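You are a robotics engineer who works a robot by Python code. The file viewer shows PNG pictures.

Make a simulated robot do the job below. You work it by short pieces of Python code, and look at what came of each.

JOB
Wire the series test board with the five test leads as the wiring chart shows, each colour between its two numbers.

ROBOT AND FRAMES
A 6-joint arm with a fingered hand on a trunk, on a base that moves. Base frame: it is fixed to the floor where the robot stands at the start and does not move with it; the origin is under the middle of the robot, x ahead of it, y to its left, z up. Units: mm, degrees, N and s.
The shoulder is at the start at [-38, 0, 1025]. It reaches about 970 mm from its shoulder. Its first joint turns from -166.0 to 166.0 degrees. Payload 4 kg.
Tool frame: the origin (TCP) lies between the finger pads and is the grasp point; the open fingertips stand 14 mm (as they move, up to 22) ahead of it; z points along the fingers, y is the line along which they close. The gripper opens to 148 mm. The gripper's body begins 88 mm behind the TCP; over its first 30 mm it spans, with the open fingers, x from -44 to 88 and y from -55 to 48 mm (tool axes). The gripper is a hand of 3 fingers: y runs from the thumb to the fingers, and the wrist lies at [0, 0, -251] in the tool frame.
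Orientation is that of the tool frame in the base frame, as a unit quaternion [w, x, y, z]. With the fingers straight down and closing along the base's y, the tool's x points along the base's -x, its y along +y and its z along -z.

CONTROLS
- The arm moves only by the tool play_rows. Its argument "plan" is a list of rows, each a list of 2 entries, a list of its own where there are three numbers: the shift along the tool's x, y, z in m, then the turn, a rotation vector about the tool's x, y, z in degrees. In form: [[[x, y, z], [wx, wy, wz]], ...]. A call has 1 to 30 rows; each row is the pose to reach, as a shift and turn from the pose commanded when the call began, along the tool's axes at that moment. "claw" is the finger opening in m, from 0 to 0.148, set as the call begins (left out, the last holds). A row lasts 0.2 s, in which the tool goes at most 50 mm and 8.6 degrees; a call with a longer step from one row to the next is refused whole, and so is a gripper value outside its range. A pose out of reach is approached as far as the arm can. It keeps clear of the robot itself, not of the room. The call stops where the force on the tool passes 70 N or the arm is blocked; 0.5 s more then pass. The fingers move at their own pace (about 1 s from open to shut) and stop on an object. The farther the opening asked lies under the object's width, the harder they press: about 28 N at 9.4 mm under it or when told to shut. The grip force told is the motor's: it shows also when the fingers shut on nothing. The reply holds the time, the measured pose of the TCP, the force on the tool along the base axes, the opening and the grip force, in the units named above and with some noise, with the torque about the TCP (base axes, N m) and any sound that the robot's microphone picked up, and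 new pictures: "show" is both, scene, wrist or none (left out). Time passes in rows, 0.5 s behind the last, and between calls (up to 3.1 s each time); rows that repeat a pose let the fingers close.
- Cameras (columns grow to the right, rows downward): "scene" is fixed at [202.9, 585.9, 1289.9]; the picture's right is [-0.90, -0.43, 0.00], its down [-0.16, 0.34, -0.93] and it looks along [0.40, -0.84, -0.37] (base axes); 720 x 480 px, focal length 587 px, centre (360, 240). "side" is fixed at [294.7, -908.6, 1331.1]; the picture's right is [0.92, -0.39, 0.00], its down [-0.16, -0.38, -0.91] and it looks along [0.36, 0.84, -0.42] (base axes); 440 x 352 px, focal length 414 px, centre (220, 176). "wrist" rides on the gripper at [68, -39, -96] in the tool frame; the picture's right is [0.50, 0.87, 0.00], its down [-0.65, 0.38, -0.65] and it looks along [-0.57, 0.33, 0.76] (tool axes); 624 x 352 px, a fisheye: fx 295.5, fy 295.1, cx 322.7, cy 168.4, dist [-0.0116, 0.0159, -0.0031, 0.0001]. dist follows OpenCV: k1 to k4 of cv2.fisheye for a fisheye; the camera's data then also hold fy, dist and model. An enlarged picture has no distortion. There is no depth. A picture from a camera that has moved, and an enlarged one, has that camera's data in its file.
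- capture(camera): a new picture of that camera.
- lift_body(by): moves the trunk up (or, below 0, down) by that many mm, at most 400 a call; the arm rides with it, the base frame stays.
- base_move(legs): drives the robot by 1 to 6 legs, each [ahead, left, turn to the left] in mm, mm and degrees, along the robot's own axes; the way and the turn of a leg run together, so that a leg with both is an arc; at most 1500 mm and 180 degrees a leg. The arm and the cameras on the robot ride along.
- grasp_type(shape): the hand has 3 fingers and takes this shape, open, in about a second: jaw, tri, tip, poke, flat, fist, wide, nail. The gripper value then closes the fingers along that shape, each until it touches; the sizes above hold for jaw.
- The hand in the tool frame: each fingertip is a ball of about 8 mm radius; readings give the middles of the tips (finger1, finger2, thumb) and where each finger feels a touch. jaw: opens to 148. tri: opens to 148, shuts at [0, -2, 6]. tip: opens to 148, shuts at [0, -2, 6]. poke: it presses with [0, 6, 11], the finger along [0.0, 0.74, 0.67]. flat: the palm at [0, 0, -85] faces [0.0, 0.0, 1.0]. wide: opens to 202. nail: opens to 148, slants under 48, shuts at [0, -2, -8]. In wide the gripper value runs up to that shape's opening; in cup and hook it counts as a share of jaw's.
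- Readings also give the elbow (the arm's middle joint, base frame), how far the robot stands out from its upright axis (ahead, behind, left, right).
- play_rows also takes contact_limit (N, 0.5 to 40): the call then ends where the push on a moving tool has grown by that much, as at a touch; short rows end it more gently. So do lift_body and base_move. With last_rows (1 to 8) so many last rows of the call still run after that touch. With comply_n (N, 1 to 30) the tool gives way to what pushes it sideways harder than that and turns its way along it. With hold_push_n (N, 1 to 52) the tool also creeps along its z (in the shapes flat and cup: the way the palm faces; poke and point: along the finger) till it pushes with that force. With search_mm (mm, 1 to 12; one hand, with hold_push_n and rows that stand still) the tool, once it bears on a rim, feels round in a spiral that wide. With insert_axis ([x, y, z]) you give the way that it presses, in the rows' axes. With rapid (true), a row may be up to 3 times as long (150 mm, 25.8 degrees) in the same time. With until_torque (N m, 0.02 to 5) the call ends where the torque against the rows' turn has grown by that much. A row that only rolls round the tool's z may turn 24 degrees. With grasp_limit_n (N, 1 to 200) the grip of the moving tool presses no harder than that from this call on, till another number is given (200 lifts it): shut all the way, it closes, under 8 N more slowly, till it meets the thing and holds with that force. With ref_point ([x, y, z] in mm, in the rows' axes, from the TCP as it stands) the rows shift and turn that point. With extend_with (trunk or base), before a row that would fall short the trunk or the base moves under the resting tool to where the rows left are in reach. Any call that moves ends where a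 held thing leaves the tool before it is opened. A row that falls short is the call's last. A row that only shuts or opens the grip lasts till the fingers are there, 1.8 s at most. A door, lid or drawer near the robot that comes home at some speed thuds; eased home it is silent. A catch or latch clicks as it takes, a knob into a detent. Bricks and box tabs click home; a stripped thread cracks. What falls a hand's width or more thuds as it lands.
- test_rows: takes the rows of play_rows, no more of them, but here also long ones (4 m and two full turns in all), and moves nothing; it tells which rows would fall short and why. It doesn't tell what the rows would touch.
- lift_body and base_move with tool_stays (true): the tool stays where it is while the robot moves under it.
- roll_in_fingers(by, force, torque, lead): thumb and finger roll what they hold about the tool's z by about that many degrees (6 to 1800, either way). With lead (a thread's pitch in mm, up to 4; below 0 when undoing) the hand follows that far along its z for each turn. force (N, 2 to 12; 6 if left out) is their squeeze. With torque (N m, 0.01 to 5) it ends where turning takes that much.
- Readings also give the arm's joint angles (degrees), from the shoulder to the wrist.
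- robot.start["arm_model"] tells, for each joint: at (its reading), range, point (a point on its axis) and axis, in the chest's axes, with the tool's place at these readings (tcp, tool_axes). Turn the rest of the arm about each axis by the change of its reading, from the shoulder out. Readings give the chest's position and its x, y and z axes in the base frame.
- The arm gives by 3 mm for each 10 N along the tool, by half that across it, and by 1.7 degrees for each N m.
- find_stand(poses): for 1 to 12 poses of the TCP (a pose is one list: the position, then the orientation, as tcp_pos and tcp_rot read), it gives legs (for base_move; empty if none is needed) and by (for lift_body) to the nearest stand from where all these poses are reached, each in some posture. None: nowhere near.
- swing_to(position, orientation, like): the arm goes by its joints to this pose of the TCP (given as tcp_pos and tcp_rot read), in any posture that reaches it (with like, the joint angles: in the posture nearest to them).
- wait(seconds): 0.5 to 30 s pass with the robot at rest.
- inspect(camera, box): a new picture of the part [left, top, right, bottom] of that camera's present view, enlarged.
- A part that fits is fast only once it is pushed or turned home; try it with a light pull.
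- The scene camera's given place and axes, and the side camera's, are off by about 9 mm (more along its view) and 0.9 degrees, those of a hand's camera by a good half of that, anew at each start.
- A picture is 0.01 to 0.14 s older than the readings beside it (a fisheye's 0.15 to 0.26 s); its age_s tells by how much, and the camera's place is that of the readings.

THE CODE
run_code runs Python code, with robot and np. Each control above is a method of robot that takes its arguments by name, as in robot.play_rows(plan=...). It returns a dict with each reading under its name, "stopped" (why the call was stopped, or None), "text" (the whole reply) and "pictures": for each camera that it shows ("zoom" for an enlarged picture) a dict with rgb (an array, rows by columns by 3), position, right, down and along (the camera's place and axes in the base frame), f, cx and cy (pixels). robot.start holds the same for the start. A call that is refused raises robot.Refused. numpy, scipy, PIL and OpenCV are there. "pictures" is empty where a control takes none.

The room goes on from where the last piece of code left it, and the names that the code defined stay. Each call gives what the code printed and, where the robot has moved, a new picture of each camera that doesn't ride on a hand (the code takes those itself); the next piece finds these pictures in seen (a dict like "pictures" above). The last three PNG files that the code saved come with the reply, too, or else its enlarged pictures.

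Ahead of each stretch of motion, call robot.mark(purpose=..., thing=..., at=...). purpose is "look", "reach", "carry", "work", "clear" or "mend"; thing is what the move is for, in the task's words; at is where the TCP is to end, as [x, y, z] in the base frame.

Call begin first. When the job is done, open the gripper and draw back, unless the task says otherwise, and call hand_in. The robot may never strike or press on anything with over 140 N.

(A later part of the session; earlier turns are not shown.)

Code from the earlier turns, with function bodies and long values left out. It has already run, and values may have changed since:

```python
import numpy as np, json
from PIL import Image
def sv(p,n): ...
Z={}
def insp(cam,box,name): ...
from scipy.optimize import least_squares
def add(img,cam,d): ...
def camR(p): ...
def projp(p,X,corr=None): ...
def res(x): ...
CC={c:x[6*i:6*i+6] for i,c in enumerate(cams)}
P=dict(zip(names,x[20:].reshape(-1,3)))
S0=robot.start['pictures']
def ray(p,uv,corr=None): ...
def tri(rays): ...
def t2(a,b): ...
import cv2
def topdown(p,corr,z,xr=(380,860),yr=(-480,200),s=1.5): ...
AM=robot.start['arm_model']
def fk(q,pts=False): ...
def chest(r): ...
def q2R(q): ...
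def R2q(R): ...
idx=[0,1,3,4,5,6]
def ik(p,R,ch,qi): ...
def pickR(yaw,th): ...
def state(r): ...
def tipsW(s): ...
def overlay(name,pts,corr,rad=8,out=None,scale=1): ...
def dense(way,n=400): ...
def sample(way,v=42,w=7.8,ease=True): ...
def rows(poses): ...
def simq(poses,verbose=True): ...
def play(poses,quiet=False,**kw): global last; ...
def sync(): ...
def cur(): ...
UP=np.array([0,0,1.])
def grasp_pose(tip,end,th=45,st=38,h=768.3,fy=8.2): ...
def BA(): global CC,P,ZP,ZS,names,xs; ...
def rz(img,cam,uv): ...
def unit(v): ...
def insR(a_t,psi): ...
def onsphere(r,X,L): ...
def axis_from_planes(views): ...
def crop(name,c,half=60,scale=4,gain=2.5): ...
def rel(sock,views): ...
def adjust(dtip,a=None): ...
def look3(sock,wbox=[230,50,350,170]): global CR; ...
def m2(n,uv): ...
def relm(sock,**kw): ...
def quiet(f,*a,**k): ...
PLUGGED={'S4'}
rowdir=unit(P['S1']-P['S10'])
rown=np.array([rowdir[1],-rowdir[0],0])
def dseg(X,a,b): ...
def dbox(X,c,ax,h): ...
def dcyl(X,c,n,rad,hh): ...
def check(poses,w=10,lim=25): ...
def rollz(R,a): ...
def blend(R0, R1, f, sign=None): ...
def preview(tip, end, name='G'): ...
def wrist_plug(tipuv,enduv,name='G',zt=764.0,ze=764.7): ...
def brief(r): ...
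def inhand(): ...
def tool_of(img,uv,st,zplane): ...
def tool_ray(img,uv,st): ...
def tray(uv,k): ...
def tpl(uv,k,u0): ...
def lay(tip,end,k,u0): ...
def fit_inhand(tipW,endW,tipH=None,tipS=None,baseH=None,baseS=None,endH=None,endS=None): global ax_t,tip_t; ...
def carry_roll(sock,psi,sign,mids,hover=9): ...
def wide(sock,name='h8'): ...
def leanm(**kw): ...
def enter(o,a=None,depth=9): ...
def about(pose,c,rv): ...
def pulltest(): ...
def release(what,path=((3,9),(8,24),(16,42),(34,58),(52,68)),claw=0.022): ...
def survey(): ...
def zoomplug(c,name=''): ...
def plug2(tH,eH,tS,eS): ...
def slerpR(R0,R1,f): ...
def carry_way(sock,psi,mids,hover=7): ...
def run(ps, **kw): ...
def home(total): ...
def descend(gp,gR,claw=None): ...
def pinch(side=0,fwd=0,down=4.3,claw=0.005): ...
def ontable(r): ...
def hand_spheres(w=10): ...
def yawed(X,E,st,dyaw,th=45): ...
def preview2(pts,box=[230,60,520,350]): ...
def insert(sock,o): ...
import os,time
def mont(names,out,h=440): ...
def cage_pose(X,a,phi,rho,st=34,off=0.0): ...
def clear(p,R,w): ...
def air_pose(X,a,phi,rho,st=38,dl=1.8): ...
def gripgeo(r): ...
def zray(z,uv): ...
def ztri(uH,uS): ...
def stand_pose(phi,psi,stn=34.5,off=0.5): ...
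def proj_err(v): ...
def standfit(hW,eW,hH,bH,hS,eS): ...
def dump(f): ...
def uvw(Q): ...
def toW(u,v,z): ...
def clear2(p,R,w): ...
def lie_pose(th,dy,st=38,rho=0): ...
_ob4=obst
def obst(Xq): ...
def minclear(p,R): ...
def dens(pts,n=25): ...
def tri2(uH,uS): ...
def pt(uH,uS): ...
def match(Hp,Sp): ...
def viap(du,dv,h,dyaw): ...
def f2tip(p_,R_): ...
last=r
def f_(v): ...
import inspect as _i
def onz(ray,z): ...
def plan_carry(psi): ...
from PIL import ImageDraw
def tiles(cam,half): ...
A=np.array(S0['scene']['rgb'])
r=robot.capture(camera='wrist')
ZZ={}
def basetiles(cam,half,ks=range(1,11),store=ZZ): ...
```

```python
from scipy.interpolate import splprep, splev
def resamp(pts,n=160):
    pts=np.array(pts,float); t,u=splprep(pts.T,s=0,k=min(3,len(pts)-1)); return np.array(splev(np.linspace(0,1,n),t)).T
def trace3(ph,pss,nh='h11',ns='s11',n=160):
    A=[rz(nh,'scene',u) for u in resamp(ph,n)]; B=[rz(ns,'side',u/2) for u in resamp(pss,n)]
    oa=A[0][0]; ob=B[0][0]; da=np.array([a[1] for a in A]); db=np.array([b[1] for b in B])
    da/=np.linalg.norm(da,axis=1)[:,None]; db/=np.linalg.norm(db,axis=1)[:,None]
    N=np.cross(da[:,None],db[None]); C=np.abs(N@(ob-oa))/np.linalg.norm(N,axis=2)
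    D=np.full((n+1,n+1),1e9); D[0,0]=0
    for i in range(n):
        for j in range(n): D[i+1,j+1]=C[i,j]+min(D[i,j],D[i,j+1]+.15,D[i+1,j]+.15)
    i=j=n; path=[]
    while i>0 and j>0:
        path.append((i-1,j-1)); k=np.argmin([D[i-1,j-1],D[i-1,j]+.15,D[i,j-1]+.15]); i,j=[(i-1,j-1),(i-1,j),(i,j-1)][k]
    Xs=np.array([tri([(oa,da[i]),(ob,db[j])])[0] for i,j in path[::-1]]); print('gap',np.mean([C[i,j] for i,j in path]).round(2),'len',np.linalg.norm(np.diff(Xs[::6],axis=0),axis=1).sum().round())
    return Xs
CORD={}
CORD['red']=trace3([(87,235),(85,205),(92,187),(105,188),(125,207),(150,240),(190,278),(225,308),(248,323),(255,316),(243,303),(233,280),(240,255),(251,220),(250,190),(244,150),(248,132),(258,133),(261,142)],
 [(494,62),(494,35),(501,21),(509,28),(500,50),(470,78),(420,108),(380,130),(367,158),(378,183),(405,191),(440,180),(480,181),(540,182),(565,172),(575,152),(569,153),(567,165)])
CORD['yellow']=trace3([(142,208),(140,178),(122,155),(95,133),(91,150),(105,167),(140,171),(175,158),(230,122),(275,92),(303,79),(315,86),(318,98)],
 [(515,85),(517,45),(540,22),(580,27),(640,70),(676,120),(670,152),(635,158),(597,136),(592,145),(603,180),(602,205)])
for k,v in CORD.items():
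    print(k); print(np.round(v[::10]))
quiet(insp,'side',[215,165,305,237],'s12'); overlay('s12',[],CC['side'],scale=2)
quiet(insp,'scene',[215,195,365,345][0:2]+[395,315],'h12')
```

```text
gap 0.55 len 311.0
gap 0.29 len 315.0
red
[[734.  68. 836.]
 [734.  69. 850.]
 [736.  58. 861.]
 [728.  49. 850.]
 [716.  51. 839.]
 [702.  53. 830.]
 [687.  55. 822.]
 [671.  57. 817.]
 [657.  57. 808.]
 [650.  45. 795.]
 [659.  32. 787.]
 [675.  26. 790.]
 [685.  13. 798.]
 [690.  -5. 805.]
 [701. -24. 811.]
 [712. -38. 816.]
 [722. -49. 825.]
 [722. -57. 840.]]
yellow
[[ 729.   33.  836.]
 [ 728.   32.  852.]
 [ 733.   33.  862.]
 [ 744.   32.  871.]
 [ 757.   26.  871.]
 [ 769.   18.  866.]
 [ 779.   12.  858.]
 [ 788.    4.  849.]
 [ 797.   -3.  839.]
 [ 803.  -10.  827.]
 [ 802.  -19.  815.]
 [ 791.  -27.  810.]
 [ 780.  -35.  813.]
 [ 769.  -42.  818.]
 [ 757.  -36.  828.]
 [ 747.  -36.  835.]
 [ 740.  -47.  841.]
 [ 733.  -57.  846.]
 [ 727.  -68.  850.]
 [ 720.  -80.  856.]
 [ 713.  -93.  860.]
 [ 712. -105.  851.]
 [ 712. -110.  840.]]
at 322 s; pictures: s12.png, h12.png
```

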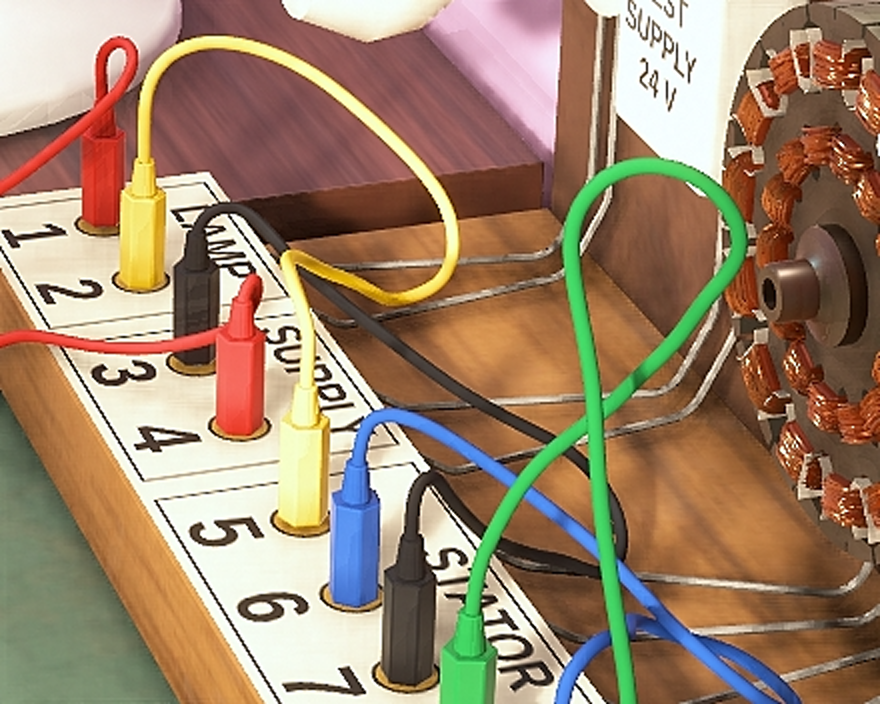

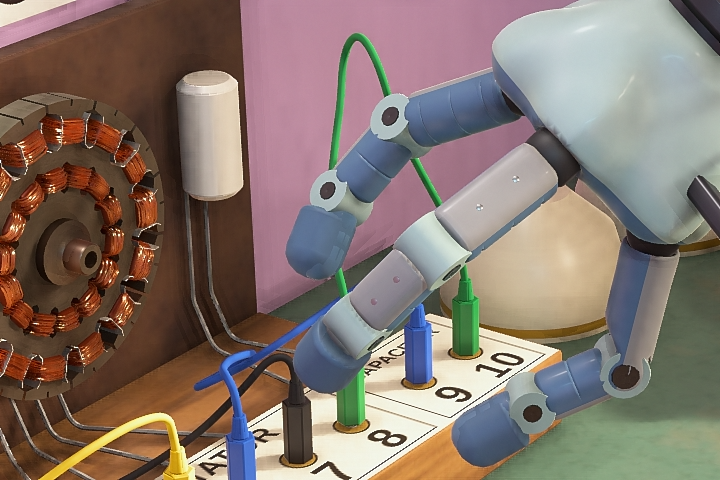

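```python
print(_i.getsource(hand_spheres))
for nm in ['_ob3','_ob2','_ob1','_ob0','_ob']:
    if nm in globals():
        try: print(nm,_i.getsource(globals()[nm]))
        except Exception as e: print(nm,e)
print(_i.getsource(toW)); print(rown,rowdir); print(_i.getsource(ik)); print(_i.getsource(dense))
quiet(insp,'scene',[195,285,315,365],'h13'); quiet(insp,'side',[238,172,318,236],'s13'); overlay('s13',[],CC['side'],scale=2)
quiet(insp,'side',[228,175,338,263],'s14'); overlay('s14',[],CC['side'],scale=2)
```

```text
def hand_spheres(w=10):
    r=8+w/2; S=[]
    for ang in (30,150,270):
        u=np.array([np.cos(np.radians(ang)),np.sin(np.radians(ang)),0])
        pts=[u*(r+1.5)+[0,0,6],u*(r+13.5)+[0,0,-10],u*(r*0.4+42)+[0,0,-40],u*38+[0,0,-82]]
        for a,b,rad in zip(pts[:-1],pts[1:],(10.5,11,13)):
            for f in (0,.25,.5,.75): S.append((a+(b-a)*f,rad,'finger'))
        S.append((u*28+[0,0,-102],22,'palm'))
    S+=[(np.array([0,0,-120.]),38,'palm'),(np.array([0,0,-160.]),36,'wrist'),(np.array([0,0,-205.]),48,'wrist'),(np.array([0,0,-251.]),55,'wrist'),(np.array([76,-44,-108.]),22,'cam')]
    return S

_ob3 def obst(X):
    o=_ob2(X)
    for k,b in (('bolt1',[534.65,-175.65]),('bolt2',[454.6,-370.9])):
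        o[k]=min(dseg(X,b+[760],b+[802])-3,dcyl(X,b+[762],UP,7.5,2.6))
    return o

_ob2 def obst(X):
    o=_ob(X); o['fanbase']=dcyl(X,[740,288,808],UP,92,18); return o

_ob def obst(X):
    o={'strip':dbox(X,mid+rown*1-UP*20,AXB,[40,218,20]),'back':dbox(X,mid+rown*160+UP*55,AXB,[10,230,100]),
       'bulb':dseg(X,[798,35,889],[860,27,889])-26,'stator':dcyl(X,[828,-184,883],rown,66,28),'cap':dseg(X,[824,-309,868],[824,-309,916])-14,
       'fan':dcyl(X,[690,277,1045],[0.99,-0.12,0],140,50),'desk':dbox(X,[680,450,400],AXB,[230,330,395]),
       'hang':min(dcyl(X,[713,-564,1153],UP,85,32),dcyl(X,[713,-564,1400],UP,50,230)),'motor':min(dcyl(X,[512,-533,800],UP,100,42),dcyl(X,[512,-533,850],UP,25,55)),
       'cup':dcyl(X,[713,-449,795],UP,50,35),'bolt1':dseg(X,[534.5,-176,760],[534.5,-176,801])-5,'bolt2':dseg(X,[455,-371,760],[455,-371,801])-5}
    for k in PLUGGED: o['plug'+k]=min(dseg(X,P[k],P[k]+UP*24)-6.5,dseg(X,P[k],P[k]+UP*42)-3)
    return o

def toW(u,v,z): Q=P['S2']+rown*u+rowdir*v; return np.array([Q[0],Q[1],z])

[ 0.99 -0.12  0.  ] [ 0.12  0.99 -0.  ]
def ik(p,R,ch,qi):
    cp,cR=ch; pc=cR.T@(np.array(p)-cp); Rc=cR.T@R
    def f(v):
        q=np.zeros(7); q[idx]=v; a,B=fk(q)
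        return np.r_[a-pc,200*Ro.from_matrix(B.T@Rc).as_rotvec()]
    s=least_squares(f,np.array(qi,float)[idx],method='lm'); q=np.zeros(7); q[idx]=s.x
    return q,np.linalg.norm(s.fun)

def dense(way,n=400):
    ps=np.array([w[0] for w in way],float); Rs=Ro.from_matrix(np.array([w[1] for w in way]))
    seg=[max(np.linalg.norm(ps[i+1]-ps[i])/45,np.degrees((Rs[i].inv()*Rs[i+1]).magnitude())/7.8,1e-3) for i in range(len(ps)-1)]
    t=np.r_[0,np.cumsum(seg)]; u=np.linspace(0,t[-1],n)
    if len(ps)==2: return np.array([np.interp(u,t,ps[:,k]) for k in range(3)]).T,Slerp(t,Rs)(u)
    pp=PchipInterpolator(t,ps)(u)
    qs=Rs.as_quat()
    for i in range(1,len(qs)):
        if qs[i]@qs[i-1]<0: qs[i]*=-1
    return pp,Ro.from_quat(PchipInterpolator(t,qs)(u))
at 322 s; pictures: h13.png, s13.png, s14.png
```

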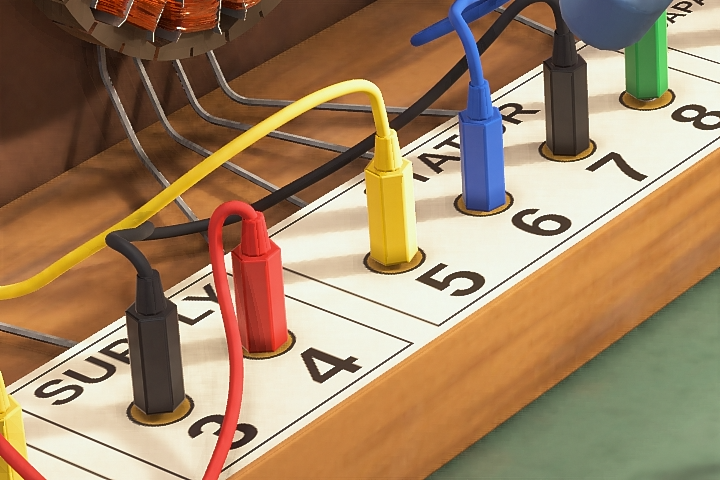

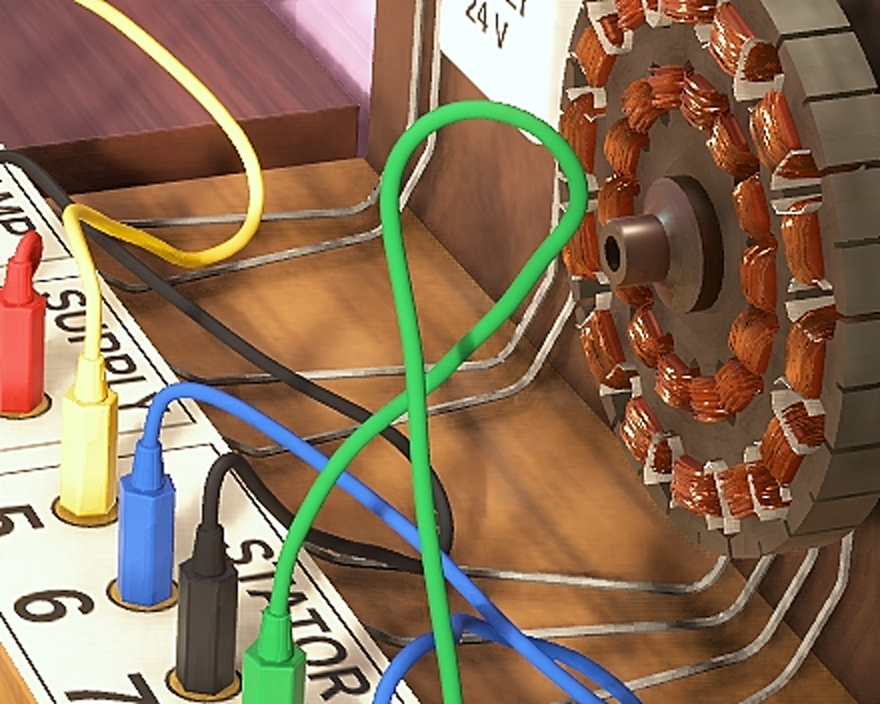

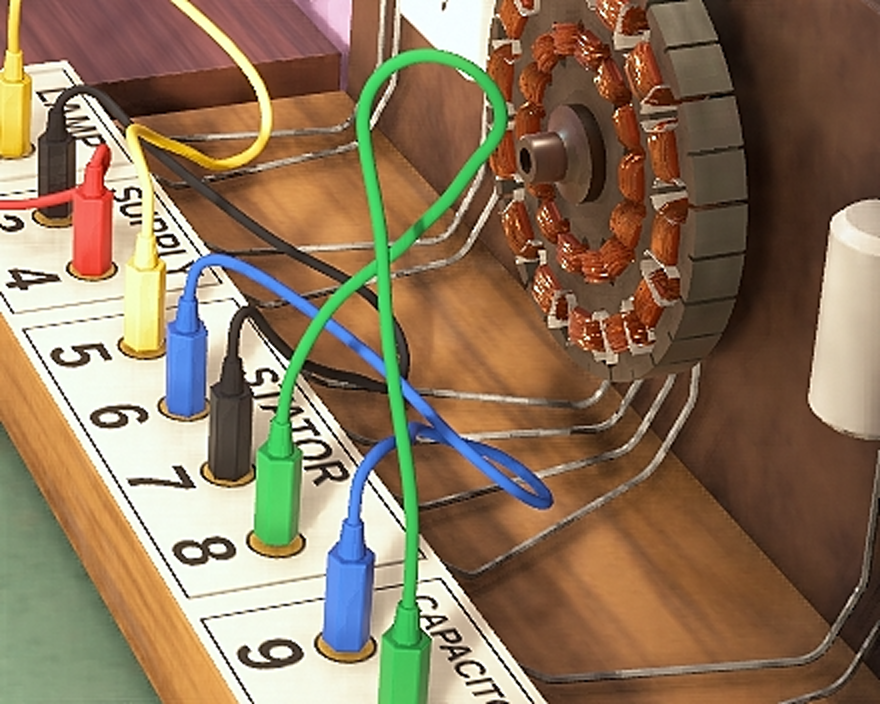

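```python
CORD['green']=trace3([(465,277),(450,240),(415,165),(385,90),(360,37),(345,60),(335,160),(338,270),(345,315),(350,340)],
 [(408,603),(410,520),(395,400),(378,250),(363,130),(380,75),(425,55),(480,80),(499,125),(470,180),(400,250),(330,305),(290,380),(280,422)],'h12','s14')
CORD['black']=trace3([(212,162),(205,153),(199,146),(207,143),(240,139),(275,125),(305,107),(335,83),(358,62),(378,40),(390,39),(396,50)],
 [(543,125),(550,112),(565,110),(590,128),(610,155),(680,205),(745,245),(768,275),(765,300),(735,298),(705,285),(672,252),(662,262),(658,283)])
for k in ('green','black'): print(k); print(np.round(CORD[k][::12]).tolist())
def arcw(S,dirn,top=858):
    d=unit(np.r_[dirn,0]); return np.array([P[S]+d*h+UP*(z-799) for h,z in [(0,838),(0.5,845),(2,top-6),(6,top-1),(12,top),(20,top-2),(30,top-7),(45,top-15)]])
CORD['blue']=np.vstack([arcw('S6',[0.8,-0.6]),arcw('S9',[0.95,0.3],862)])
CP=np.vstack([v[::2] if len(v)>40 else v for v in CORD.values()]); CN=sum([[k]*len(v[::2] if len(v)>40 else v) for k,v in CORD.items()],[])
def pressR(psi,beta):
    h=np.array([np.cos(np.radians(psi)),np.sin(np.radians(psi)),0]); b=np.radians(beta)
    z=h*np.cos(b)-UP*np.sin(b); y=h*np.sin(b)+UP*np.cos(b); return np.array([np.cross(y,z),y,z]).T
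FT=np.array([0,6.7,6.])
def clr(S,p,R,w):
    HS=hand_spheres(w); C=np.array([p+R@c for c,r,n in HS]); rad=np.array([r for c,r,n in HS])
    own=(np.linalg.norm((CP-P[S])[:,:2],axis=1)<5)&(CP[:,2]<856)
    D=np.linalg.norm(C[:,None]-CP[None],axis=2)-rad[:,None]-1.7; D[:,own]=99; i,j=np.unravel_index(D.argmin(),D.shape)
    pl=99
    for k in PLUGGED:
        if k==S: continue
        dxy=np.linalg.norm(C[:,:2]-P[k][:2],axis=1)
        pl=min(pl,(np.hypot(np.maximum(dxy-6.3,0),np.maximum(C[:,2]-829,0))-rad).min(),(np.hypot(np.maximum(dxy-4,0),np.maximum(C[:,2]-839,0))-rad).min())
    return D[i,j],CN[j],pl,(C[:,2]-rad).min()-799
ch=chest(last); qn=np.array(last['joint angles'])
for S in ['S1','S3','S5','S8','S9']:
    print(S)
    for beta in (35,45,60,75):
        row=[]
        for psi in (-30,-20,-7,5,15,25,35,45):
            R=pressR(psi,beta); p=P[S]+UP*33-R@FT; hz=unit([R[0,2],R[1,2],0])
            best=None
            for gam in (10,30,50,70):
                d=-hz*np.cos(np.radians(gam))+UP*np.sin(np.radians(gam))
                cs=[clr(S,p+d*s,R,17) for s in (0,6,12,20,30,42,56)]
                sc=(min(c[0] for c in cs),min(c[2] for c in cs),gam)
                if best is None or min(sc[0]+4,sc[1])>min(best[0]+4,best[1]): best=sc
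            q,e=ik(p,R,ch,qn)
            row.append('%4d:c%3d p%3d g%2d q5%4d'%(psi,best[0],best[1],best[2],q[idx][4]))
        print(' b',beta,' |'.join(row))
```

```text
gap 0.44 len 309.0
gap 0.77 len 312.0
green
[[685.0, -312.0, 839.0], [689.0, -305.0, 858.0], [690.0, -296.0, 876.0], [692.0, -286.0, 895.0], [694.0, -277.0, 913.0], [694.0, -267.0, 930.0], [696.0, -259.0, 950.0], [705.0, -263.0, 968.0], [719.0, -276.0, 964.0], [727.0, -271.0, 942.0], [725.0, -262.0, 925.0], [719.0, -253.0, 909.0], [713.0, -242.0, 894.0], [706.0, -230.0, 878.0], [700.0, -225.0, 860.0], [697.0, -223.0, 841.0]]
black
[[722.0, -20.0, 838.0], [731.0, -22.0, 844.0], [742.0, -34.0, 835.0], [750.0, -45.0, 825.0], [760.0, -57.0, 816.0], [771.0, -69.0, 808.0], [783.0, -80.0, 801.0], [794.0, -93.0, 795.0], [804.0, -104.0, 786.0], [800.0, -121.0, 781.0], [793.0, -131.0, 779.0], [783.0, -138.0, 783.0], [771.0, -142.0, 790.0], [760.0, -147.0, 797.0], [751.0, -153.0, 804.0], [742.0, -159.0, 812.0], [737.0, -168.0, 819.0], [731.0, -178.0, 825.0], [723.0, -180.0, 837.0], [712.0, -178.0, 848.0], [703.0, -184.0, 846.0]]
S1
 b 35  -30:c -8 p  7 g10 q5 -48 | -20:c-10 p  5 g10 q5  43 |  -7:c-10 p  2 g10 q5  37 |   5:c -9 p  0 g10 q5  35 |  15:c -9 p  0 g70 q5  34 |  25:c-10 p  1 g70 q5  34 |  35:c-10 p  1 g30 q5  36 |  45:c -9 p  6 g50 q5  40
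 b 45  -30:c -9 p  7 g10 q5 -39 | -20:c-11 p  4 g10 q5 -32 |  -7:c -9 p  2 g10 q5  24 |   5:c -9 p  1 g30 q5  18 |  15:c-10 p  2 g50 q5  16 |  25:c-10 p -1 g10 q5  18 |  35:c-10 p  1 g30 q5  23 |  45:c-10 p  0 g30 q5  30
 b 60  -30:c-11 p  5 g10 q5 -34 | -20:c-10 p  3 g10 q5 -27 |  -7:c -9 p  2 g50 q5 -18 |   5:c-10 p  3 g70 q5 -11 |  15:c-10 p  3 g30 q5  -9 |  25:c-11 p  0 g10 q5 -13 |  35:c -9 p  7 g50 q5  19 |  45:c -8 p  6 g50 q5  26
 b 75  -30:c -9 p  3 g10 q5 -43 | -20:c -9 p  1 g70 q5 -40 |  -7:c-11 p  2 g10 q5 -37 |   5:c -9 p  4 g50 q5 -35 |  15:c-10 p  3 g30 q5 -34 |  25:c -8 p 10 g70 q5 -35 |  35:c-10 p  1 g30 q5  37 |  45:c -8 p  6 g50 q5  40
S3
 b 35  -30:c -5 p  7 g10 q5  44 | -20:c -7 p  5 g10 q5  40 |  -7:c -8 p  2 g10 q5  37 |   5:c -9 p  0 g10 q5  37 |  15:c -9 p  0 g10 q5  37 |  25:c-10 p  1 g30 q5  39 |  35:c -9 p  4 g50 q5  42 |  45:c -9 p  6 g50 q5  47
 b 45  -30:c  0 p  7 g10 q5 -33 | -20:c -2 p  4 g10 q5  27 |  -7:c -5 p  2 g10 q5  21 |   5:c -7 p  1 g10 q5  19 |  15:c -7 p  0 g10 q5  20 |  25:c -8 p -1 g10 q5  25 |  35:c -8 p -3 g10 q5  30 |  45:c -9 p  0 g30 q5  37
 b 60  -30:c  1 p  5 g10 q5 -26 | -20:c  1 p  3 g10 q5 -19 |  -7:c -1 p  1 g10 q5 -11 |   5:c -2 p  2 g10 q5  -6 |  15:c -3 p  1 g10 q5 -10 |  25:c -4 p  2 g30 q5  17 |  35:c -5 p  2 g30 q5  24 |  45:c -8 p  0 g30 q5  31
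 b 75  -30:c  2 p  3 g10 q5 -38 | -20:c  1 p  1 g10 q5 -35 |  -7:c  0 p  2 g10 q5 -32 |   5:c  0 p  3 g30 q5 -32 |  15:c -2 p  3 g30 q5  32 |  25:c -3 p  2 g30 q5  34 |  35:c -6 p  1 g30 q5  37 |  45:c -9 p  0 g30 q5  40
S5
 b 35  -30:c -6 p  7 g10 q5  41 | -20:c -1 p  5 g10 q5  39 |  -7:c  2 p  2 g10 q5  38 |   5:c -1 p  0 g10 q5  39 |  15:c -5 p  0 g10 q5  40 |  25:c -7 p -1 g10 q5  43 |  35:c -6 p  5 g50 q5  47 |  45:c -2 p  6 g70 q5  53
 b 45  -30:c-10 p  7 g10 q5 -27 | -20:c -5 p  5 g10 q5  23 |  -7:c  0 p  2 g10 q5  20 |   5:c -2 p  1 g10 q5  22 |  15:c -3 p  0 g10 q5  26 |  25:c -4 p  2 g30 q5  31 |  35:c  0 p  8 g70 q5  37 |  45:c  3 p  6 g70 q5  44
 b 60  -30:c -8 p  5 g30 q5 -19 | -20:c-10 p  3 g10 q5 -12 |  -7:c -5 p  2 g10 q5  -5 |   5:c -1 p  3 g30 q5   9 |  15:c  0 p  5 g50 q5  16 |  25:c  1 p  6 g50 q5  23 |  35:c  2 p  7 g50 q5  30 |  45:c  2 p  6 g70 q5  37
 b 75  -30:c -8 p  3 g10 q5 -34 | -20:c -8 p  1 g30 q5 -31 |  -7:c-10 p  2 g10 q5  30 |   5:c -5 p  2 g10 q5  31 |  15:c -1 p  4 g30 q5  33 |  25:c  2 p  7 g50 q5  35 |  35:c  4 p  7 g50 q5  38 |  45:c  4 p  6 g50 q5  42
S8
 b 35  -30:c -2 p  0 g30 q5  37 | -20:c  0 p  0 g10 q5  37 |  -7:c  2 p  2 g10 q5  38 |   5:c  6 p  5 g10 q5  41 |  15:c  1 p  7 g10 q5  45 |  25:c -3 p  7 g10 q5  49 |  35:c -6 p  5 g10 q5  54 |  45:c-10 p  0 g10 q5  61
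 b 45  -30:c  0 p  2 g50 q5 -21 | -20:c  0 p  1 g10 q5  19 |  -7:c  1 p  2 g10 q5  22 |   5:c  4 p  4 g10 q5  27 |  15:c  1 p  7 g10 q5  33 |  25:c -1 p  8 g10 q5  39 |  35:c -3 p  5 g10 q5  46 |  45:c-10 p  0 g10 q5  53
 b 60  -30:c  3 p  5 g70 q5 -11 | -20:c  1 p  3 g30 q5   6 |  -7:c  0 p  2 g10 q5  10 |   5:c  2 p  3 g10 q5  18 |  15:c  1 p  5 g10 q5  25 |  25:c  0 p  8 g10 q5  32 |  35:c -5 p  6 g10 q5  39 |  45:c-10 p 12 g70 q5  47
 b 75  -30:c  6 p  8 g70 q5 -32 | -20:c  3 p  4 g50 q5 -31 |  -7:c  0 p  2 g10 q5  32 |   5:c -2 p  1 g10 q5  34 |  15:c -8 p  3 g10 q5  36 |  25:c-13 p  5 g10 q5  40 |  35:c-16 p  6 g10 q5  43 |  45:c-20 p  0 g10 q5  47
S9
 b 35  -30:c  0 p  7 g10 q5  35 | -20:c  6 p  5 g10 q5  36 |  -7:c  0 p  2 g10 q5  39 |   5:c -4 p  0 g10 q5  42 |  15:c-10 p  0 g10 q5  47 |  25:c -9 p -1 g10 q5  52 |  35:c-10 p  5 g70 q5  58 |  45:c -8 p  6 g70 q5  65
 b 45  -30:c -4 p  7 g10 q5  18 | -20:c  3 p  5 g10 q5  19 |  -7:c -2 p  2 g10 q5  23 |   5:c -8 p  1 g10 q5  30 |  15:c-10 p  0 g10 q5  36 |  25:c -9 p  0 g10 q5  43 |  35:c -9 p -3 g10 q5  50 |  45:c -8 p  0 g30 q5  58
 b 60  -30:c-12 p  5 g10 q5   8 | -20:c -6 p  3 g10 q5   7 |  -7:c -8 p  2 g10 q5  14 |   5:c-10 p  2 g10 q5  22 |  15:c -9 p  3 g30 q5  30 |  25:c -8 p  3 g30 q5  37 |  35:c -9 p  2 g30 q5  44 |  45:c -7 p  6 g70 q5  51
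 b 75  -30:c-13 p  3 g10 q5 -32 | -20:c-11 p  1 g10 q5  32 |  -7:c -9 p  2 g10 q5  34 |   5:c -9 p  4 g50 q5  36 |  15:c -8 p  4 g30 q5  39 |  25:c -8 p  7 g50 q5  43 |  35:c -7 p -3 g10 q5  47 |  45:c -7 p  6 g70 q5  51
at 322 s; pictures: none, as the robot has not moved
```

```python
print([(j.get('range') if isinstance(j,dict) else j) for j in (AM['joints'] if isinstance(AM,dict) and 'joints' in AM else AM)] if not isinstance(AM,dict) or 'joints' in AM else {k:v for k,v in AM.items() if k in('range',)})
print(last['joint angles'], ch[0])
def posq(p,R,q4=90):
    q=qn.copy(); q[idx]=[0,25,110,q4,30,-q4-30]; q,e=ik(p,R,ch,q); v=q[idx].copy()
    if v[4]<0: v[3]+=180; v[5]+=180; v[4]*=-1
    v[3]=(v[3]+180)%360-180; v[5]=(v[5]+180)%360-180
    return v
for S in ['S1','S3','S5','S8','S9']:
    print(S)
    for beta in (40,50,60,75,90):
        print(' b',beta,' |'.join('%4d: %4d %3d %4d'%(psi,*posq(P[S]+UP*33-pressR(psi,beta)@FT,pressR(psi,beta))[3:]) for psi in (-30,-20,-7,5,15,25,35,45)))
print('S1 wide')
S='S1'
for beta in (45,60,75,90):
    row=[]
    for psi in (-120,-90,-75,-60,-45,0,20,40,60,75,90,120,150,180):
        R=pressR(psi,beta); p=P[S]+UP*33-R@FT; hz=np.array([np.cos(np.radians(psi)),np.sin(np.radians(psi)),0]); best=None
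        for gam in (10,30,50,70,90):
            d=-hz*np.cos(np.radians(gam))+UP*np.sin(np.radians(gam))
            cs=[clr(S,p+d*s,R,17) for s in (0,6,12,20,30,42,56)]
            sc=(min(c[0] for c in cs),min(c[2] for c in cs),gam)
            if best is None or min(sc[0]+4,sc[1])>min(best[0]+4,best[1]): best=sc
        ob=min((min(obst(p+R@c)[k] for k in ('fan','fanbase','bulb','wall','box'))-r) for c,r,n in hand_spheres(17))
        row.append('%4d:c%3d p%3d g%2d o%3d'%(psi,best[0],best[1],best[2],ob))
    print(' b',beta,' |'.join(row))
```

```text
{'range': [[-164.0, 164.0], [-84.0, 118.0], [0.0, 0.0], [2.0, 147.0], [-164.0, 164.0], [-115.0, 115.0], [-172.0, 172.0]]}
[13.3, -3.4, 0.0, 138.0, 93.2, 34.0, -128.1] [  72.6  -60.2 1029.8]
S1
 b 40  -30:  -93  43  134 | -20: -107  37  140 |  -7: -131  30  150 |   5: -159  26  165 |  15:  173  25 -178 |  25:  146  26 -163 |  35:  123  29 -150 |  45:  103  35 -140
 b 50  -30:  -74  36  115 | -20:  -84  28  116 |  -7: -103  18  121 |   5: -134  10  140 |  15:  169   7 -174 |  25:  117  11 -133 |  35:   93  18 -119 |  45:   79  26 -114
 b 60  -30:  -51  34   90 | -20:  -52  27   83 |  -7:  -50  18   67 |   5:  -33  11   39 |  15:    2   9   -6 |  25:   32  13  -47 |  35:   43  19  -68 |  45:   45  26  -80
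 b 75  -30:  -20  43   59 | -20:  -17  40   47 |  -7:  -13  37   30 |   5:   -7  35   12 |  15:   -1  34   -2 |  25:    3  35  -17 |  35:    8  37  -32 |  45:   11  40  -45
 b 90  -30:   -2  60   43 | -20:   -2  60   33 |  -7:   -2  60   20 |   5:   -2  60    8 |  15:   -2  60   -1 |  25:   -2  60  -12 |  35:   -2  60  -22 |  45:   -2  60  -32
S3
 b 40  -30: -106  38  143 | -20: -124  33  151 |  -7: -153  29  165 |   5:  177  28 -179 |  15:  152  29 -166 |  25:  130  31 -154 |  35:  110  36 -145 |  45:   94  41 -139
 b 50  -30:  -86  29  121 | -20: -100  22  125 |  -7: -131  13  142 |   5:  176  10 -177 |  15:  131  13 -144 |  25:  105  19 -128 |  35:   88  26 -121 |  45:   76  34 -119
 b 60  -30:  -54  26   88 | -20:  -55  19   79 |  -7:  -45  11   56 |   5:    2   6   -4 |  15:   41  10  -53 |  25:   51  17  -74 |  35:   52  24  -85 |  45:   50  31  -92
 b 75  -30:  -17  38   50 | -20:  -13  35   37 |  -7:   -7  32   17 |   5:    0  32   -1 |  15:    5  32  -16 |  25:   10  34  -31 |  35:   14  37  -45 |  45:   17  40  -58
 b 90  -30:    0  57   34 | -20:    0  57   24 |  -7:    0  57   11 |   5:    0  57    0 |  15:    0  57  -10 |  25:    0  57  -21 |  35:    0  57  -31 |  45:    0  57  -41
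S5
 b 40  -30: -123  34  152 | -20: -144  31  163 |  -7: -175  29  178 |   5:  156  30 -166 |  15:  134  33 -156 |  25:  114  37 -147 |  35:   98  42 -141 |  45:   85  48 -137
 b 50  -30: -100  22  128 | -20: -122  16  140 |  -7: -172  11  175 |   5:  137  14 -147 |  15:  111  20 -132 |  25:   93  26 -125 |  35:   81  33 -122 |  45:   70  41 -121
 b 60  -30:  -55  19   81 | -20:  -51  12   67 |  -7:   -8   5   11 |   5:   49   9  -59 |  15:   58  16  -78 |  25:   57  23  -88 |  35:   55  30  -95 |  45:   51  37 -100
 b 75  -30:  -12  34   38 | -20:   -7  31   23 |  -7:    0  30    2 |   5:    7  31  -16 |  15:   12  33  -32 |  25:   17  35  -46 |  35:   19  38  -58 |  45:   21  42  -70
 b 90  -30:    1  55   24 | -20:    1  55   14 |  -7:    1  55    1 |   5:    1  55  -10 |  15:    1  55  -20 |  25:    1  55  -30 |  35:    1  55  -40 |  45:    1  55  -50
S8
 b 40  -30: -147  29  166 | -20: -171  28  179 |  -7:  156  30 -164 |   5:  131  34 -153 |  15:  113  38 -145 |  25:   98  44 -140 |  35:   85  50 -136 |  45:   74  57 -133
 b 50  -30: -125  13  143 | -20: -168  10  174 |  -7:  136  14 -143 |   5:  107  21 -128 |  15:   92  28 -123 |  25:   80  35 -121 |  35:   71  43 -121 |  45:   63  50 -121
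 b 60  -30:  -41  11   58 | -20:   -5   6   12 |  -7:   51  10  -58 |   5:   60  18  -79 |  15:   59  25  -89 |  25:   56  32  -96 |  35:   52  39 -101 |  45:   48  47 -106
 b 75  -30:   -3  32   19 | -20:    2  31    3 |  -7:   10  32  -17 |   5:   16  34  -35 |  15:   20  36  -49 |  25:   22  40  -61 |  35:   23  43  -72 |  45:   24  47  -82
 b 90  -30:    3  56   12 | -20:    3  56    2 |  -7:    3  56  -10 |   5:    3  56  -22 |  15:    3  56  -32 |  25:    3  56  -42 |  35:    3  56  -53 |  45:    3  56  -63
S9
 b 40  -30: -159  27  173 | -20:  175  27 -172 |  -7:  144  31 -157 |   5:  121  36 -147 |  15:  104  41 -140 |  25:   91  47 -136 |  35:   80  54 -133 |  45:   70  61 -131
 b 50  -30: -143  10  156 | -20:  164  10 -161 |  -7:  119  17 -131 |   5:   98  25 -122 |  15:   85  32 -120 |  25:   75  40 -119 |  35:   67  47 -119 |  45:   60  55 -121
 b 60  -30:  -22   8   34 | -20:   25   7  -23 |  -7:   55  14  -67 |   5:   59  22  -83 |  15:   57  30  -91 |  25:   54  37  -97 |  35:   50  44 -103 |  45:   47  51 -108
 b 75  -30:    1  32   10 | -20:    6  32   -5 |  -7:   14  34  -25 |   5:   19  36  -42 |  15:   22  39  -55 |  25:   23  43  -66 |  35:   24  47  -77 |  45:   24  51  -86
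 b 90  -30:    4  57    7 | -20:    4  57   -2 |  -7:    4  57  -15 |   5:    4  57  -28 |  15:    4  57  -38 |  25:    4  58  -48 |  35:    4  58  -58 |  45:    4  58  -68
S1 wide
 b 45 -120:c 12 p 16 g10 o -5 | -90:c  5 p 21 g10 o-59 | -75:c  1 p 17 g10 o-103 | -60:c -2 p 13 g10 o-74 | -45:c -6 p  9 g10 o-45 |   0:c -9 p  1 g30 o 44 |  20:c-11 p  0 g10 o 34 |  40:c-10 p -5 g10 o 19 |  60:c -7 p -2 g70 o  3 |  75:c -9 p-11 g10 o -5 |  90:c-11 p-11 g10 o-11 | 120:c -8 p  6 g90 o-22 | 150:c -9 p  0 g10 o-60 | 180:c -9 p  3 g10 o-73
 b 60 -120:c 10 p 16 g10 o -8 | -90:c  4 p 20 g10 o-52 | -75:c  0 p 16 g10 o-86 | -60:c -4 p 12 g10 o-92 | -45:c -8 p  9 g10 o-67 |   0:c-10 p  2 g10 o 23 |  20:c-10 p  6 g90 o 22 |  40:c -8 p  7 g50 o  7 |  60:c -5 p -2 g70 o -4 |  75:c-10 p-11 g10 o -8 |  90:c-10 p-11 g10 o -8 | 120:c -9 p  0 g30 o -4 | 150:c-11 p  1 g10 o-28 | 180:c-10 p  2 g30 o-22
 b 75 -120:c  8 p 16 g10 o -8 | -90:c  3 p 20 g10 o-45 | -75:c -1 p 16 g10 o-57 | -60:c -6 p 12 g10 o-48 | -45:c -9 p  7 g10 o-35 |   0:c-10 p  3 g70 o 15 |  20:c -6 p  9 g90 o  9 |  40:c -9 p  7 g50 o -2 |  60:c -5 p -1 g70 o -8 |  75:c-10 p -9 g30 o -5 |  90:c -9 p -9 g30 o  0 | 120:c -9 p  6 g50 o  4 | 150:c -9 p  8 g90 o-27 | 180:c -7 p  1 g50 o-12
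 b 90 -120:c -3 p 15 g10 o  1 | -90:c  0 p 20 g10 o-10 | -75:c -4 p 15 g10 o -7 | -60:c -8 p  9 g10 o  1 | -45:c -9 p  3 g10 o  4 |   0:c-10 p  3 g30 o  2 |  20:c -5 p 10 g90 o -1 |  40:c-10 p -6 g10 o-10 |  60:c -5 p  0 g50 o -6 |  75:c -8 p -5 g70 o  1 |  90:c -9 p -6 g70 o 11 | 120:c-11 p -7 g10 o  4 | 150:c -8 p  9 g90 o-17 | 180:c -7 p  1 g50 o -8
at 322 s; pictures: none, as the robot has not moved
```

```python
GAP={'S1':1.7,'S3':1.8,'S5':1.4,'S8':2.3,'S9':1.6}
def presspose(S,psi,beta,h=8.5):
    R=pressR(psi,beta); return P[S]+UP*(28+GAP[S]+h)-R@FT,R
def outdir(psi,gam): return -np.array([np.cos(np.radians(psi)),np.sin(np.radians(psi)),0])*np.cos(np.radians(gam))+UP*np.sin(np.radians(gam))
def pathclr(S,ps,w=18):
    cs=[clr(S,p,R,w) for p,R in ps]; i=int(np.argmin([c[0] for c in cs])); print('cord',round(cs[i][0],1),cs[i][1],i,'| plugs',round(min(c[2] for c in cs),1),'| strip',round(min(c[3] for c in cs),1))
for psi,beta in [(-8,45),(-12,45),(-12,48),(-10,40)]:
    g,R=presspose('S9',psi,beta); print(psi,beta,posq(g,R)[3:],end=' '); pathclr('S9',[(g+outdir(psi,20)*s-UP*dz,R) for s,dz in ((40,0),(30,0),(20,0),(12,0),(6,0),(0,0))])
g,R9=presspose('S9',-10,45); p,R=cur(); d=outdir(-10,20)
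way=[(p,R),(np.array([590,-150,915.]),slerpR(R,R9,0.5)),(g+d*60+[0,8,6],slerpR(R,R9,0.95)),(g+d*20,R9)]
ps=sample(way,v=36,w=6); check(ps,50,25); pathclr('S9',ps,30)
```

```text
-8 45 [ 137.33   22.65 -148.41] cord -3.5 green 5 | plugs 4.6 | strip 9.8
-12 45 [ 147.67   20.88 -154.32] cord -1.7 green 5 | plugs 5.0 | strip 9.8
-12 48 [ 139.29   16.39 -145.86] cord -2.5 green 5 | plugs 4.9 | strip 10.8
-10 40 [ 150.95   29.59 -160.04] cord -1.4 green 5 | plugs 4.9 | strip 8.4
n 10 qmin [  15.   -3.  120.   95.   23. -152.    0.] qmax [  27.   24.  138.  143.   34. -129.    0.] step [3. 4. 5. 8. 2. 4. 0.] 
 qend [  25.2   24.   120.1  142.8   22.9 -152.3    0. ]
{'strip': (7.7, 'finger', 9), 'plugS10': (5.2, 'finger', 9), 'plugS9': (20.1, 'finger', 9), 'plugS8': (12.6, 'finger', 9)}
cord 9.3 green 9 | plugs 11.2 | strip 12.4
at 322 s; pictures: none, as the robot has not moved
```

```python
def plugwire(S,gap):
    c=P[S]; an=np.radians(np.arange(0,361,20)); ring=lambda r,z:np.array([c+[r*np.cos(t),r*np.sin(t),z] for t in an])
    return [ring(8.4,0),ring(5.9,28+gap),ring(2.8,38+gap),np.array([c,c+UP*(38+gap)])]
def wlook(S,name='G',half=75,gap=None):
    gap=GAP[S] if gap is None else gap
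    s=state(last); w=robot.capture(camera='wrist')['pictures']['wrist']
    q=(P[S]+UP*22-np.array(w['position']))@camR(w); th=np.arctan2(np.hypot(q[0],q[1]),q[2]); u=np.array([322.7,168.4])+295.3*th*q[:2]/np.hypot(q[0],q[1])
    u=np.clip(u,[half,half],[624-half,352-half])
    quiet(insp,'wrist',[int(u[0]-half),int(u[1]-half),int(u[0]+half),int(u[1]+half)],name)
    z=Z[name]; im=np.ascontiguousarray(np.asarray(z['rgb']).astype(np.uint8)).copy()
    for L in plugwire(S,gap):
        cv2.polylines(im,[np.int32((projp(z,L,CC['wrist'])-.5)*16)],False,(255,0,255),1,cv2.LINE_AA,4)
    Image.fromarray(im).save(name+'.png')
    print('pred base',projp(z,P[S],CC['wrist']).round(),'shoulder',projp(z,P[S]+UP*(28+gap),CC['wrist']).round(),'top',projp(z,P[S]+UP*(38+gap),CC['wrist']).round())
def flook(S):
    s=state(last); A=[]
    for cam,hw,hh,n in (('scene',45,30,'H'),('side',30,24,'S')):
        a=projp(S0[cam],P[S]+UP*22,CC[cam]); quiet(insp,cam,[a[0]-hw,a[1]-hh,a[0]+hw,a[1]+hh],n); os.remove(n+'.png')
        z=Z[n]; im=np.ascontiguousarray(np.asarray(z['rgb']).astype(np.uint8)); c=projp(z,P[S]+UP*22,CC[cam]); sc=z['f']/np.linalg.norm(P[S]-np.array(z['position']))
        x0,y0=c[0]-sc*40,c[1]-sc*36; k=8/sc
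        t=np.array(Image.fromarray(im).transform((640,560),Image.EXTENT,(x0,y0,x0+sc*80,y0+sc*70),Image.BICUBIC))
        for tp in s['tips']:
            u=(projp(z,s['p']+s['R']@tp,CC[cam])-[x0,y0])*k; cv2.circle(t,(int(u[0]*16),int(u[1]*16)),int(9.5*8*16),(255,0,255),1,cv2.LINE_AA,4)
        f=unit(np.r_[(np.array(z['position'])-P[S])[:2],0])
        for g_ in range(3):
            u=(projp(z,P[S]+f*5.6+UP*g_,CC[cam])-[x0,y0])*k; cv2.line(t,(int(u[0]-5),int(round(u[1]))),(int(u[0]+5),int(round(u[1]))),(0,255,255),1)
        A.append(t)
    Image.fromarray(np.hstack(A)).save('m.png')
robot.mark(purpose='mend',thing='reach to press home the blue plug standing proud in socket 9',at=[float(v) for v in g])
r=play(ps+[ps[-1]],claw=0.019,quiet=True); brief(r)
wlook('S9'); flook('S9')
```

```text
cmd-meas [2.16 1.2  1.61] [-0.02 -0.02  0.  ]
{'stopped': None, 'tcp_pos': [661.2, -270.5, 841.9], 'ft_force': [0.1, 0.1, 0.7], 'width': 19.9, 'grip_force': 0.2, 'fingertips': [[15.4, 9.6, 5.4], [-14.8, 8.7, 6.2], [-0.1, -17.8, 5.7]], 'touch': None, 'heard': None}
pred base [192. 218.] shoulder [320. 356.] top [367. 407.]
at 325 s; pictures: scene, side, G.png, m.png
```

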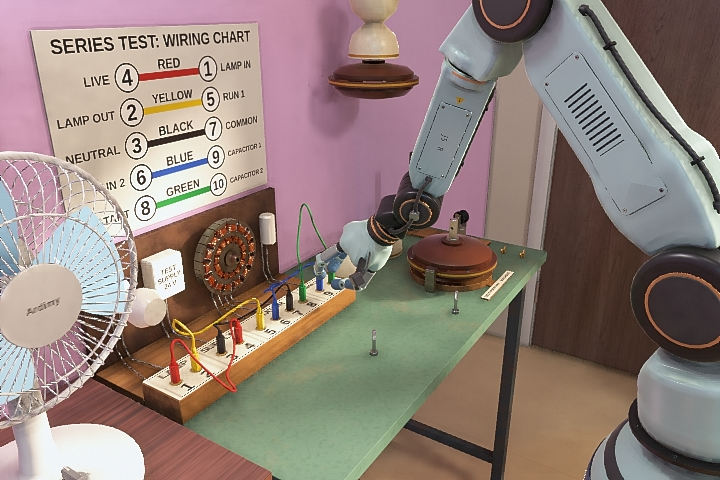

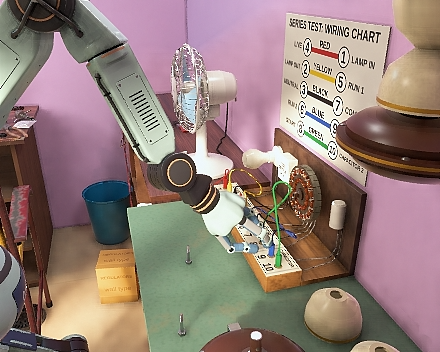

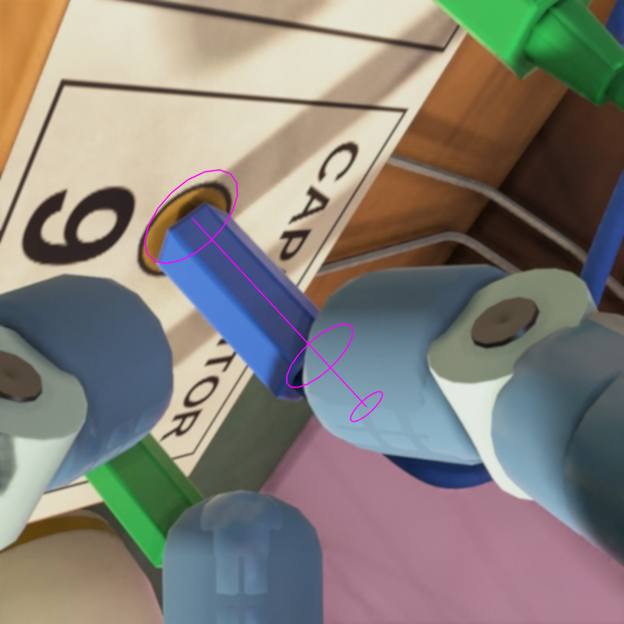

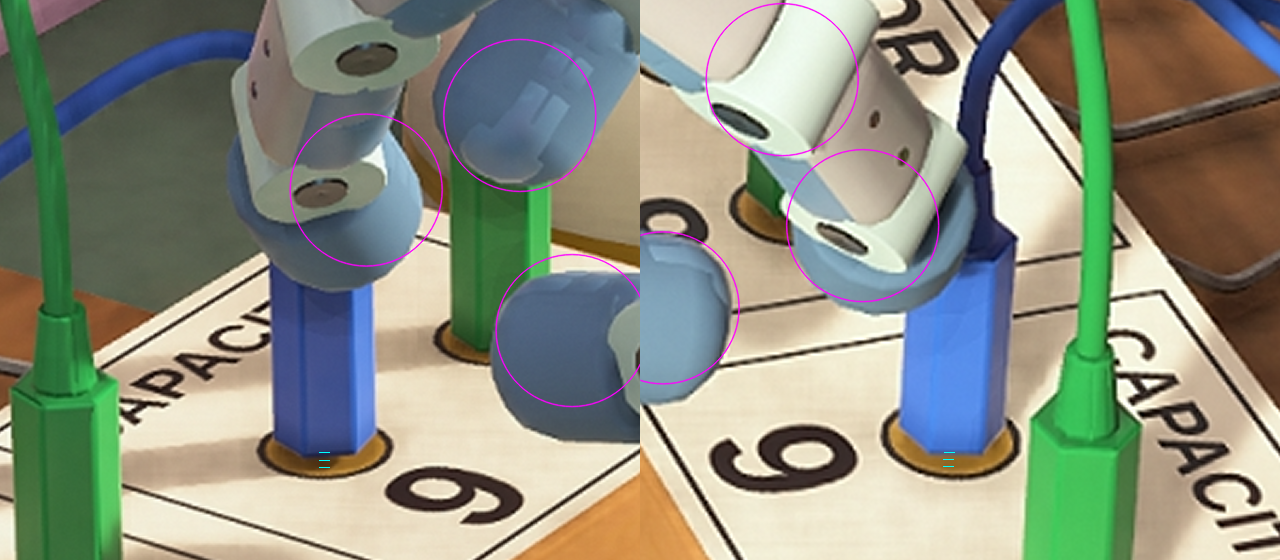

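```python
def wfix(S,name='G',gap=None,**obs):
    gap=GAP[S] if gap is None else gap; hs={'base':0,'shoulder':28+gap,'top':38+gap}
    def f(d): return np.r_[np.concatenate([(projp(Z[name],P[S]+UP*hs[k]+d,CC['wrist'])-np.array(v))/3 for k,v in obs.items()]),d[0]/2.5,d[1]/2.5,d[2]/1.3]
    d=least_squares(f,[0,0,0]).x; print('plug shift in arm frame',d); return d
dS=wfix('S9',base=(185,229))
g,R9=presspose('S9',-10,45,h=10.5); hz=unit([R9[0,2],R9[1,2],0])
lag=cur()[0]-np.array(last['tcp_pos'])
g=g+dS*[1,1,0.5]-hz*1.5+lag*[0.5,0.3,0.3]; print(g)
p,R=cur()
ps=[(p+(g-p)*f+R9[:,0]*((g-p)@R9[:,0])*(l-f),R9) for f,l in ((0.25,0.6),(0.55,1),(0.82,1),(1,1))]
robot.mark(purpose='mend',thing='reach to press home the blue plug standing proud in socket 9',at=[float(v) for v in g])
r=play(ps,quiet=True,contact_limit=3); brief(r)
wlook('S9'); flook('S9')
```

```text
plug shift in arm frame [-0.76 -1.66  0.2 ]
[ 680.71 -273.6   839.26]
cmd-meas [0.91 0.6  0.06] [-0.13  0.02 -0.13]
{'stopped': None, 'tcp_pos': [679.8, -274.2, 839.2], 'ft_force': [0.4, 0.5, 0.2], 'width': 19.9, 'grip_force': 0.1, 'fingertips': [[15.4, 9.6, 5.4], [-14.8, 8.7, 6.2], [-0.1, -17.8, 5.7]], 'touch': None, 'heard': None}
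pred base [189. 197.] shoulder [329. 353.] top [380. 410.]
at 326 s; pictures: scene, side, G.png, m.png
```

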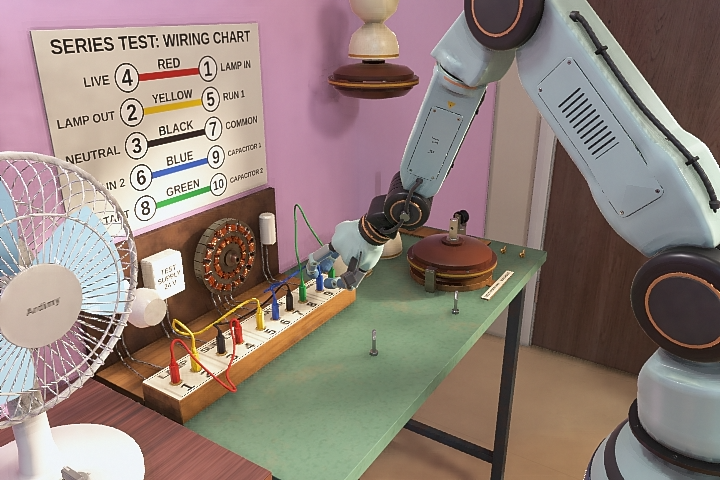

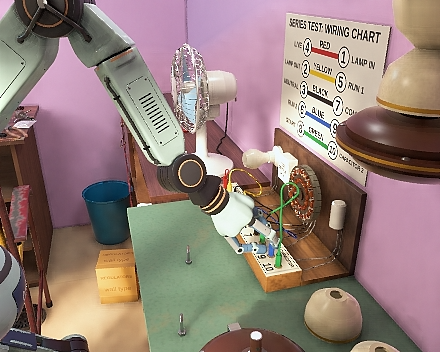

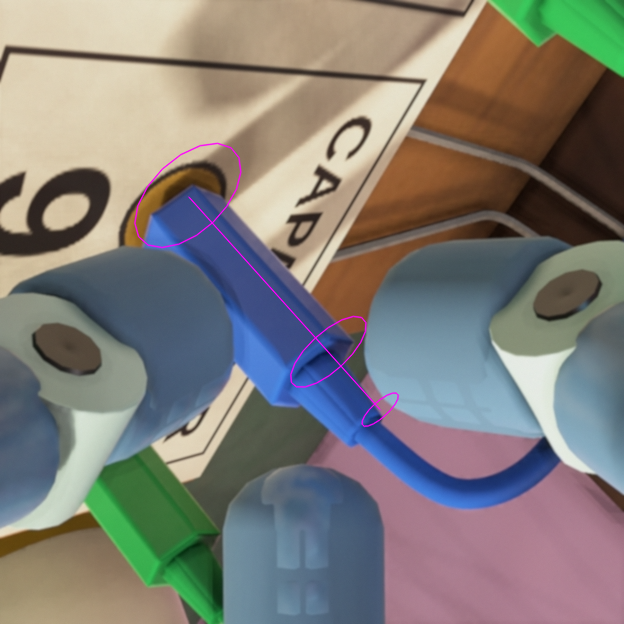

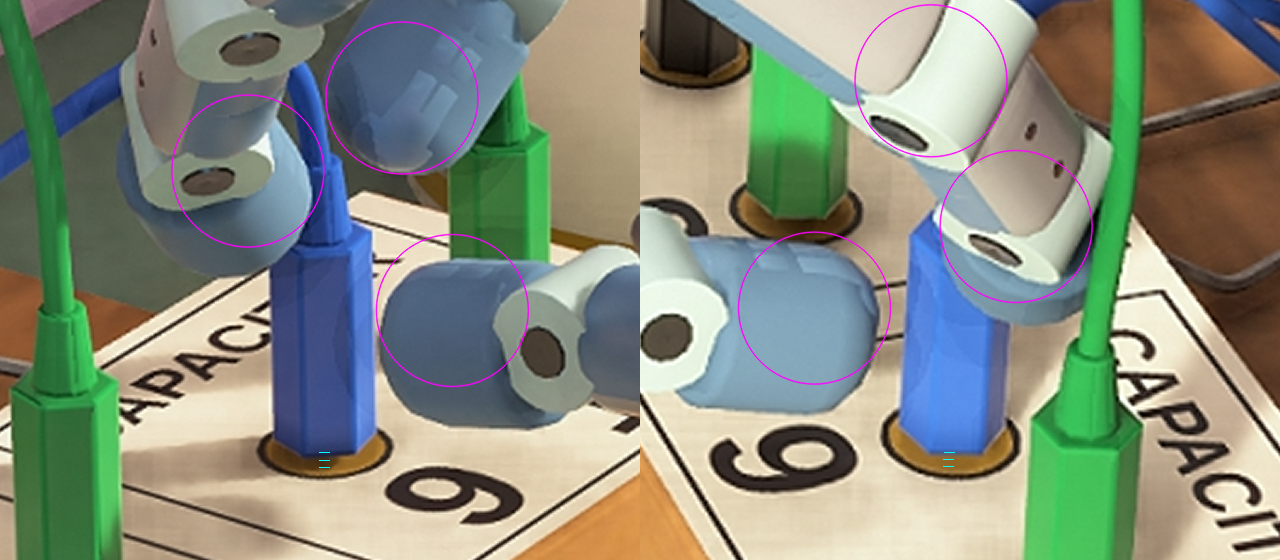

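```python
def intool(S,d,z=36):
    s=state(last); Q=s['R'].T@(P[S]+d+UP*z-s['p']); m=s['tips'][:2].mean(0); hzt=s['R'].T@unit([s['R'][0,2],s['R'][1,2],0]) if abs(s['R'][2,2])<0.99 else np.array([0,1.,0])
    lat=Q[0]-m[0]; fw=(Q-FT)@hzt; h=(s['p']+s['R']@FT)[2]-(P[S]+d)[2]-28-GAP[S]
    print('lateral %.1f  ahead %.1f  above shoulder %.1f'%(lat,fw,h)); return lat,fw,h
dS=wfix('S9',base=(174,213),top=(360,430)); intool('S9',dS)
```

```text
plug shift in arm frame [-2.01 -2.39  0.15]
lateral -1.1  ahead 0.2  above shoulder 10.9
at 326 s; pictures: none, as the robot has not moved
```

```python
def press(S,lat,fw,h,lim=12,claw=0.008,extra=11):
    p,R=cur(); hz=unit([R[0,2],R[1,2],0]); p=p+R[:,0]*lat+hz*(fw-1.4)
    tot=max(h-9.5,0)+extra; zs=[0,0.5]+list(np.arange(2.5,tot,2.0))+[tot]
    robot.mark(purpose='work',thing='press the plug home in socket '+S[1:],at=[float(v) for v in p-UP*(tot-3)])
    r=play([(p-UP*z,R) for z in zs],quiet=True,claw=claw,grasp_limit_n=12,contact_limit=lim); brief(r); print('went down',round(p[2]-r['tcp_pos'][2],1)); return r
r=press('S9',-1.1,0.2,10.9); wlook('S9',gap=0); flook('S9')
```

```text
cmd-meas [ 0.04  0.32 -0.04] [-0.13  0.02 -0.13]
{'stopped': None, 'tcp_pos': [679.3, -274.8, 826.9], 'ft_force': [-0.5, 0.0, 0.5], 'width': 8.1, 'grip_force': 0.1, 'fingertips': [[13.8, 5.9, 6.7], [-11.8, 7.3, 6.9], [0.5, -12.6, 5.5]], 'touch': [[5.6, 6.6, 7.7], [-5.1, 7.7, 7.1], None], 'heard': None}
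went down 12.4
pred base [174. 184.] shoulder [314. 341.] top [368. 401.]
at 328 s; pictures: scene, side, G.png, m.png
```

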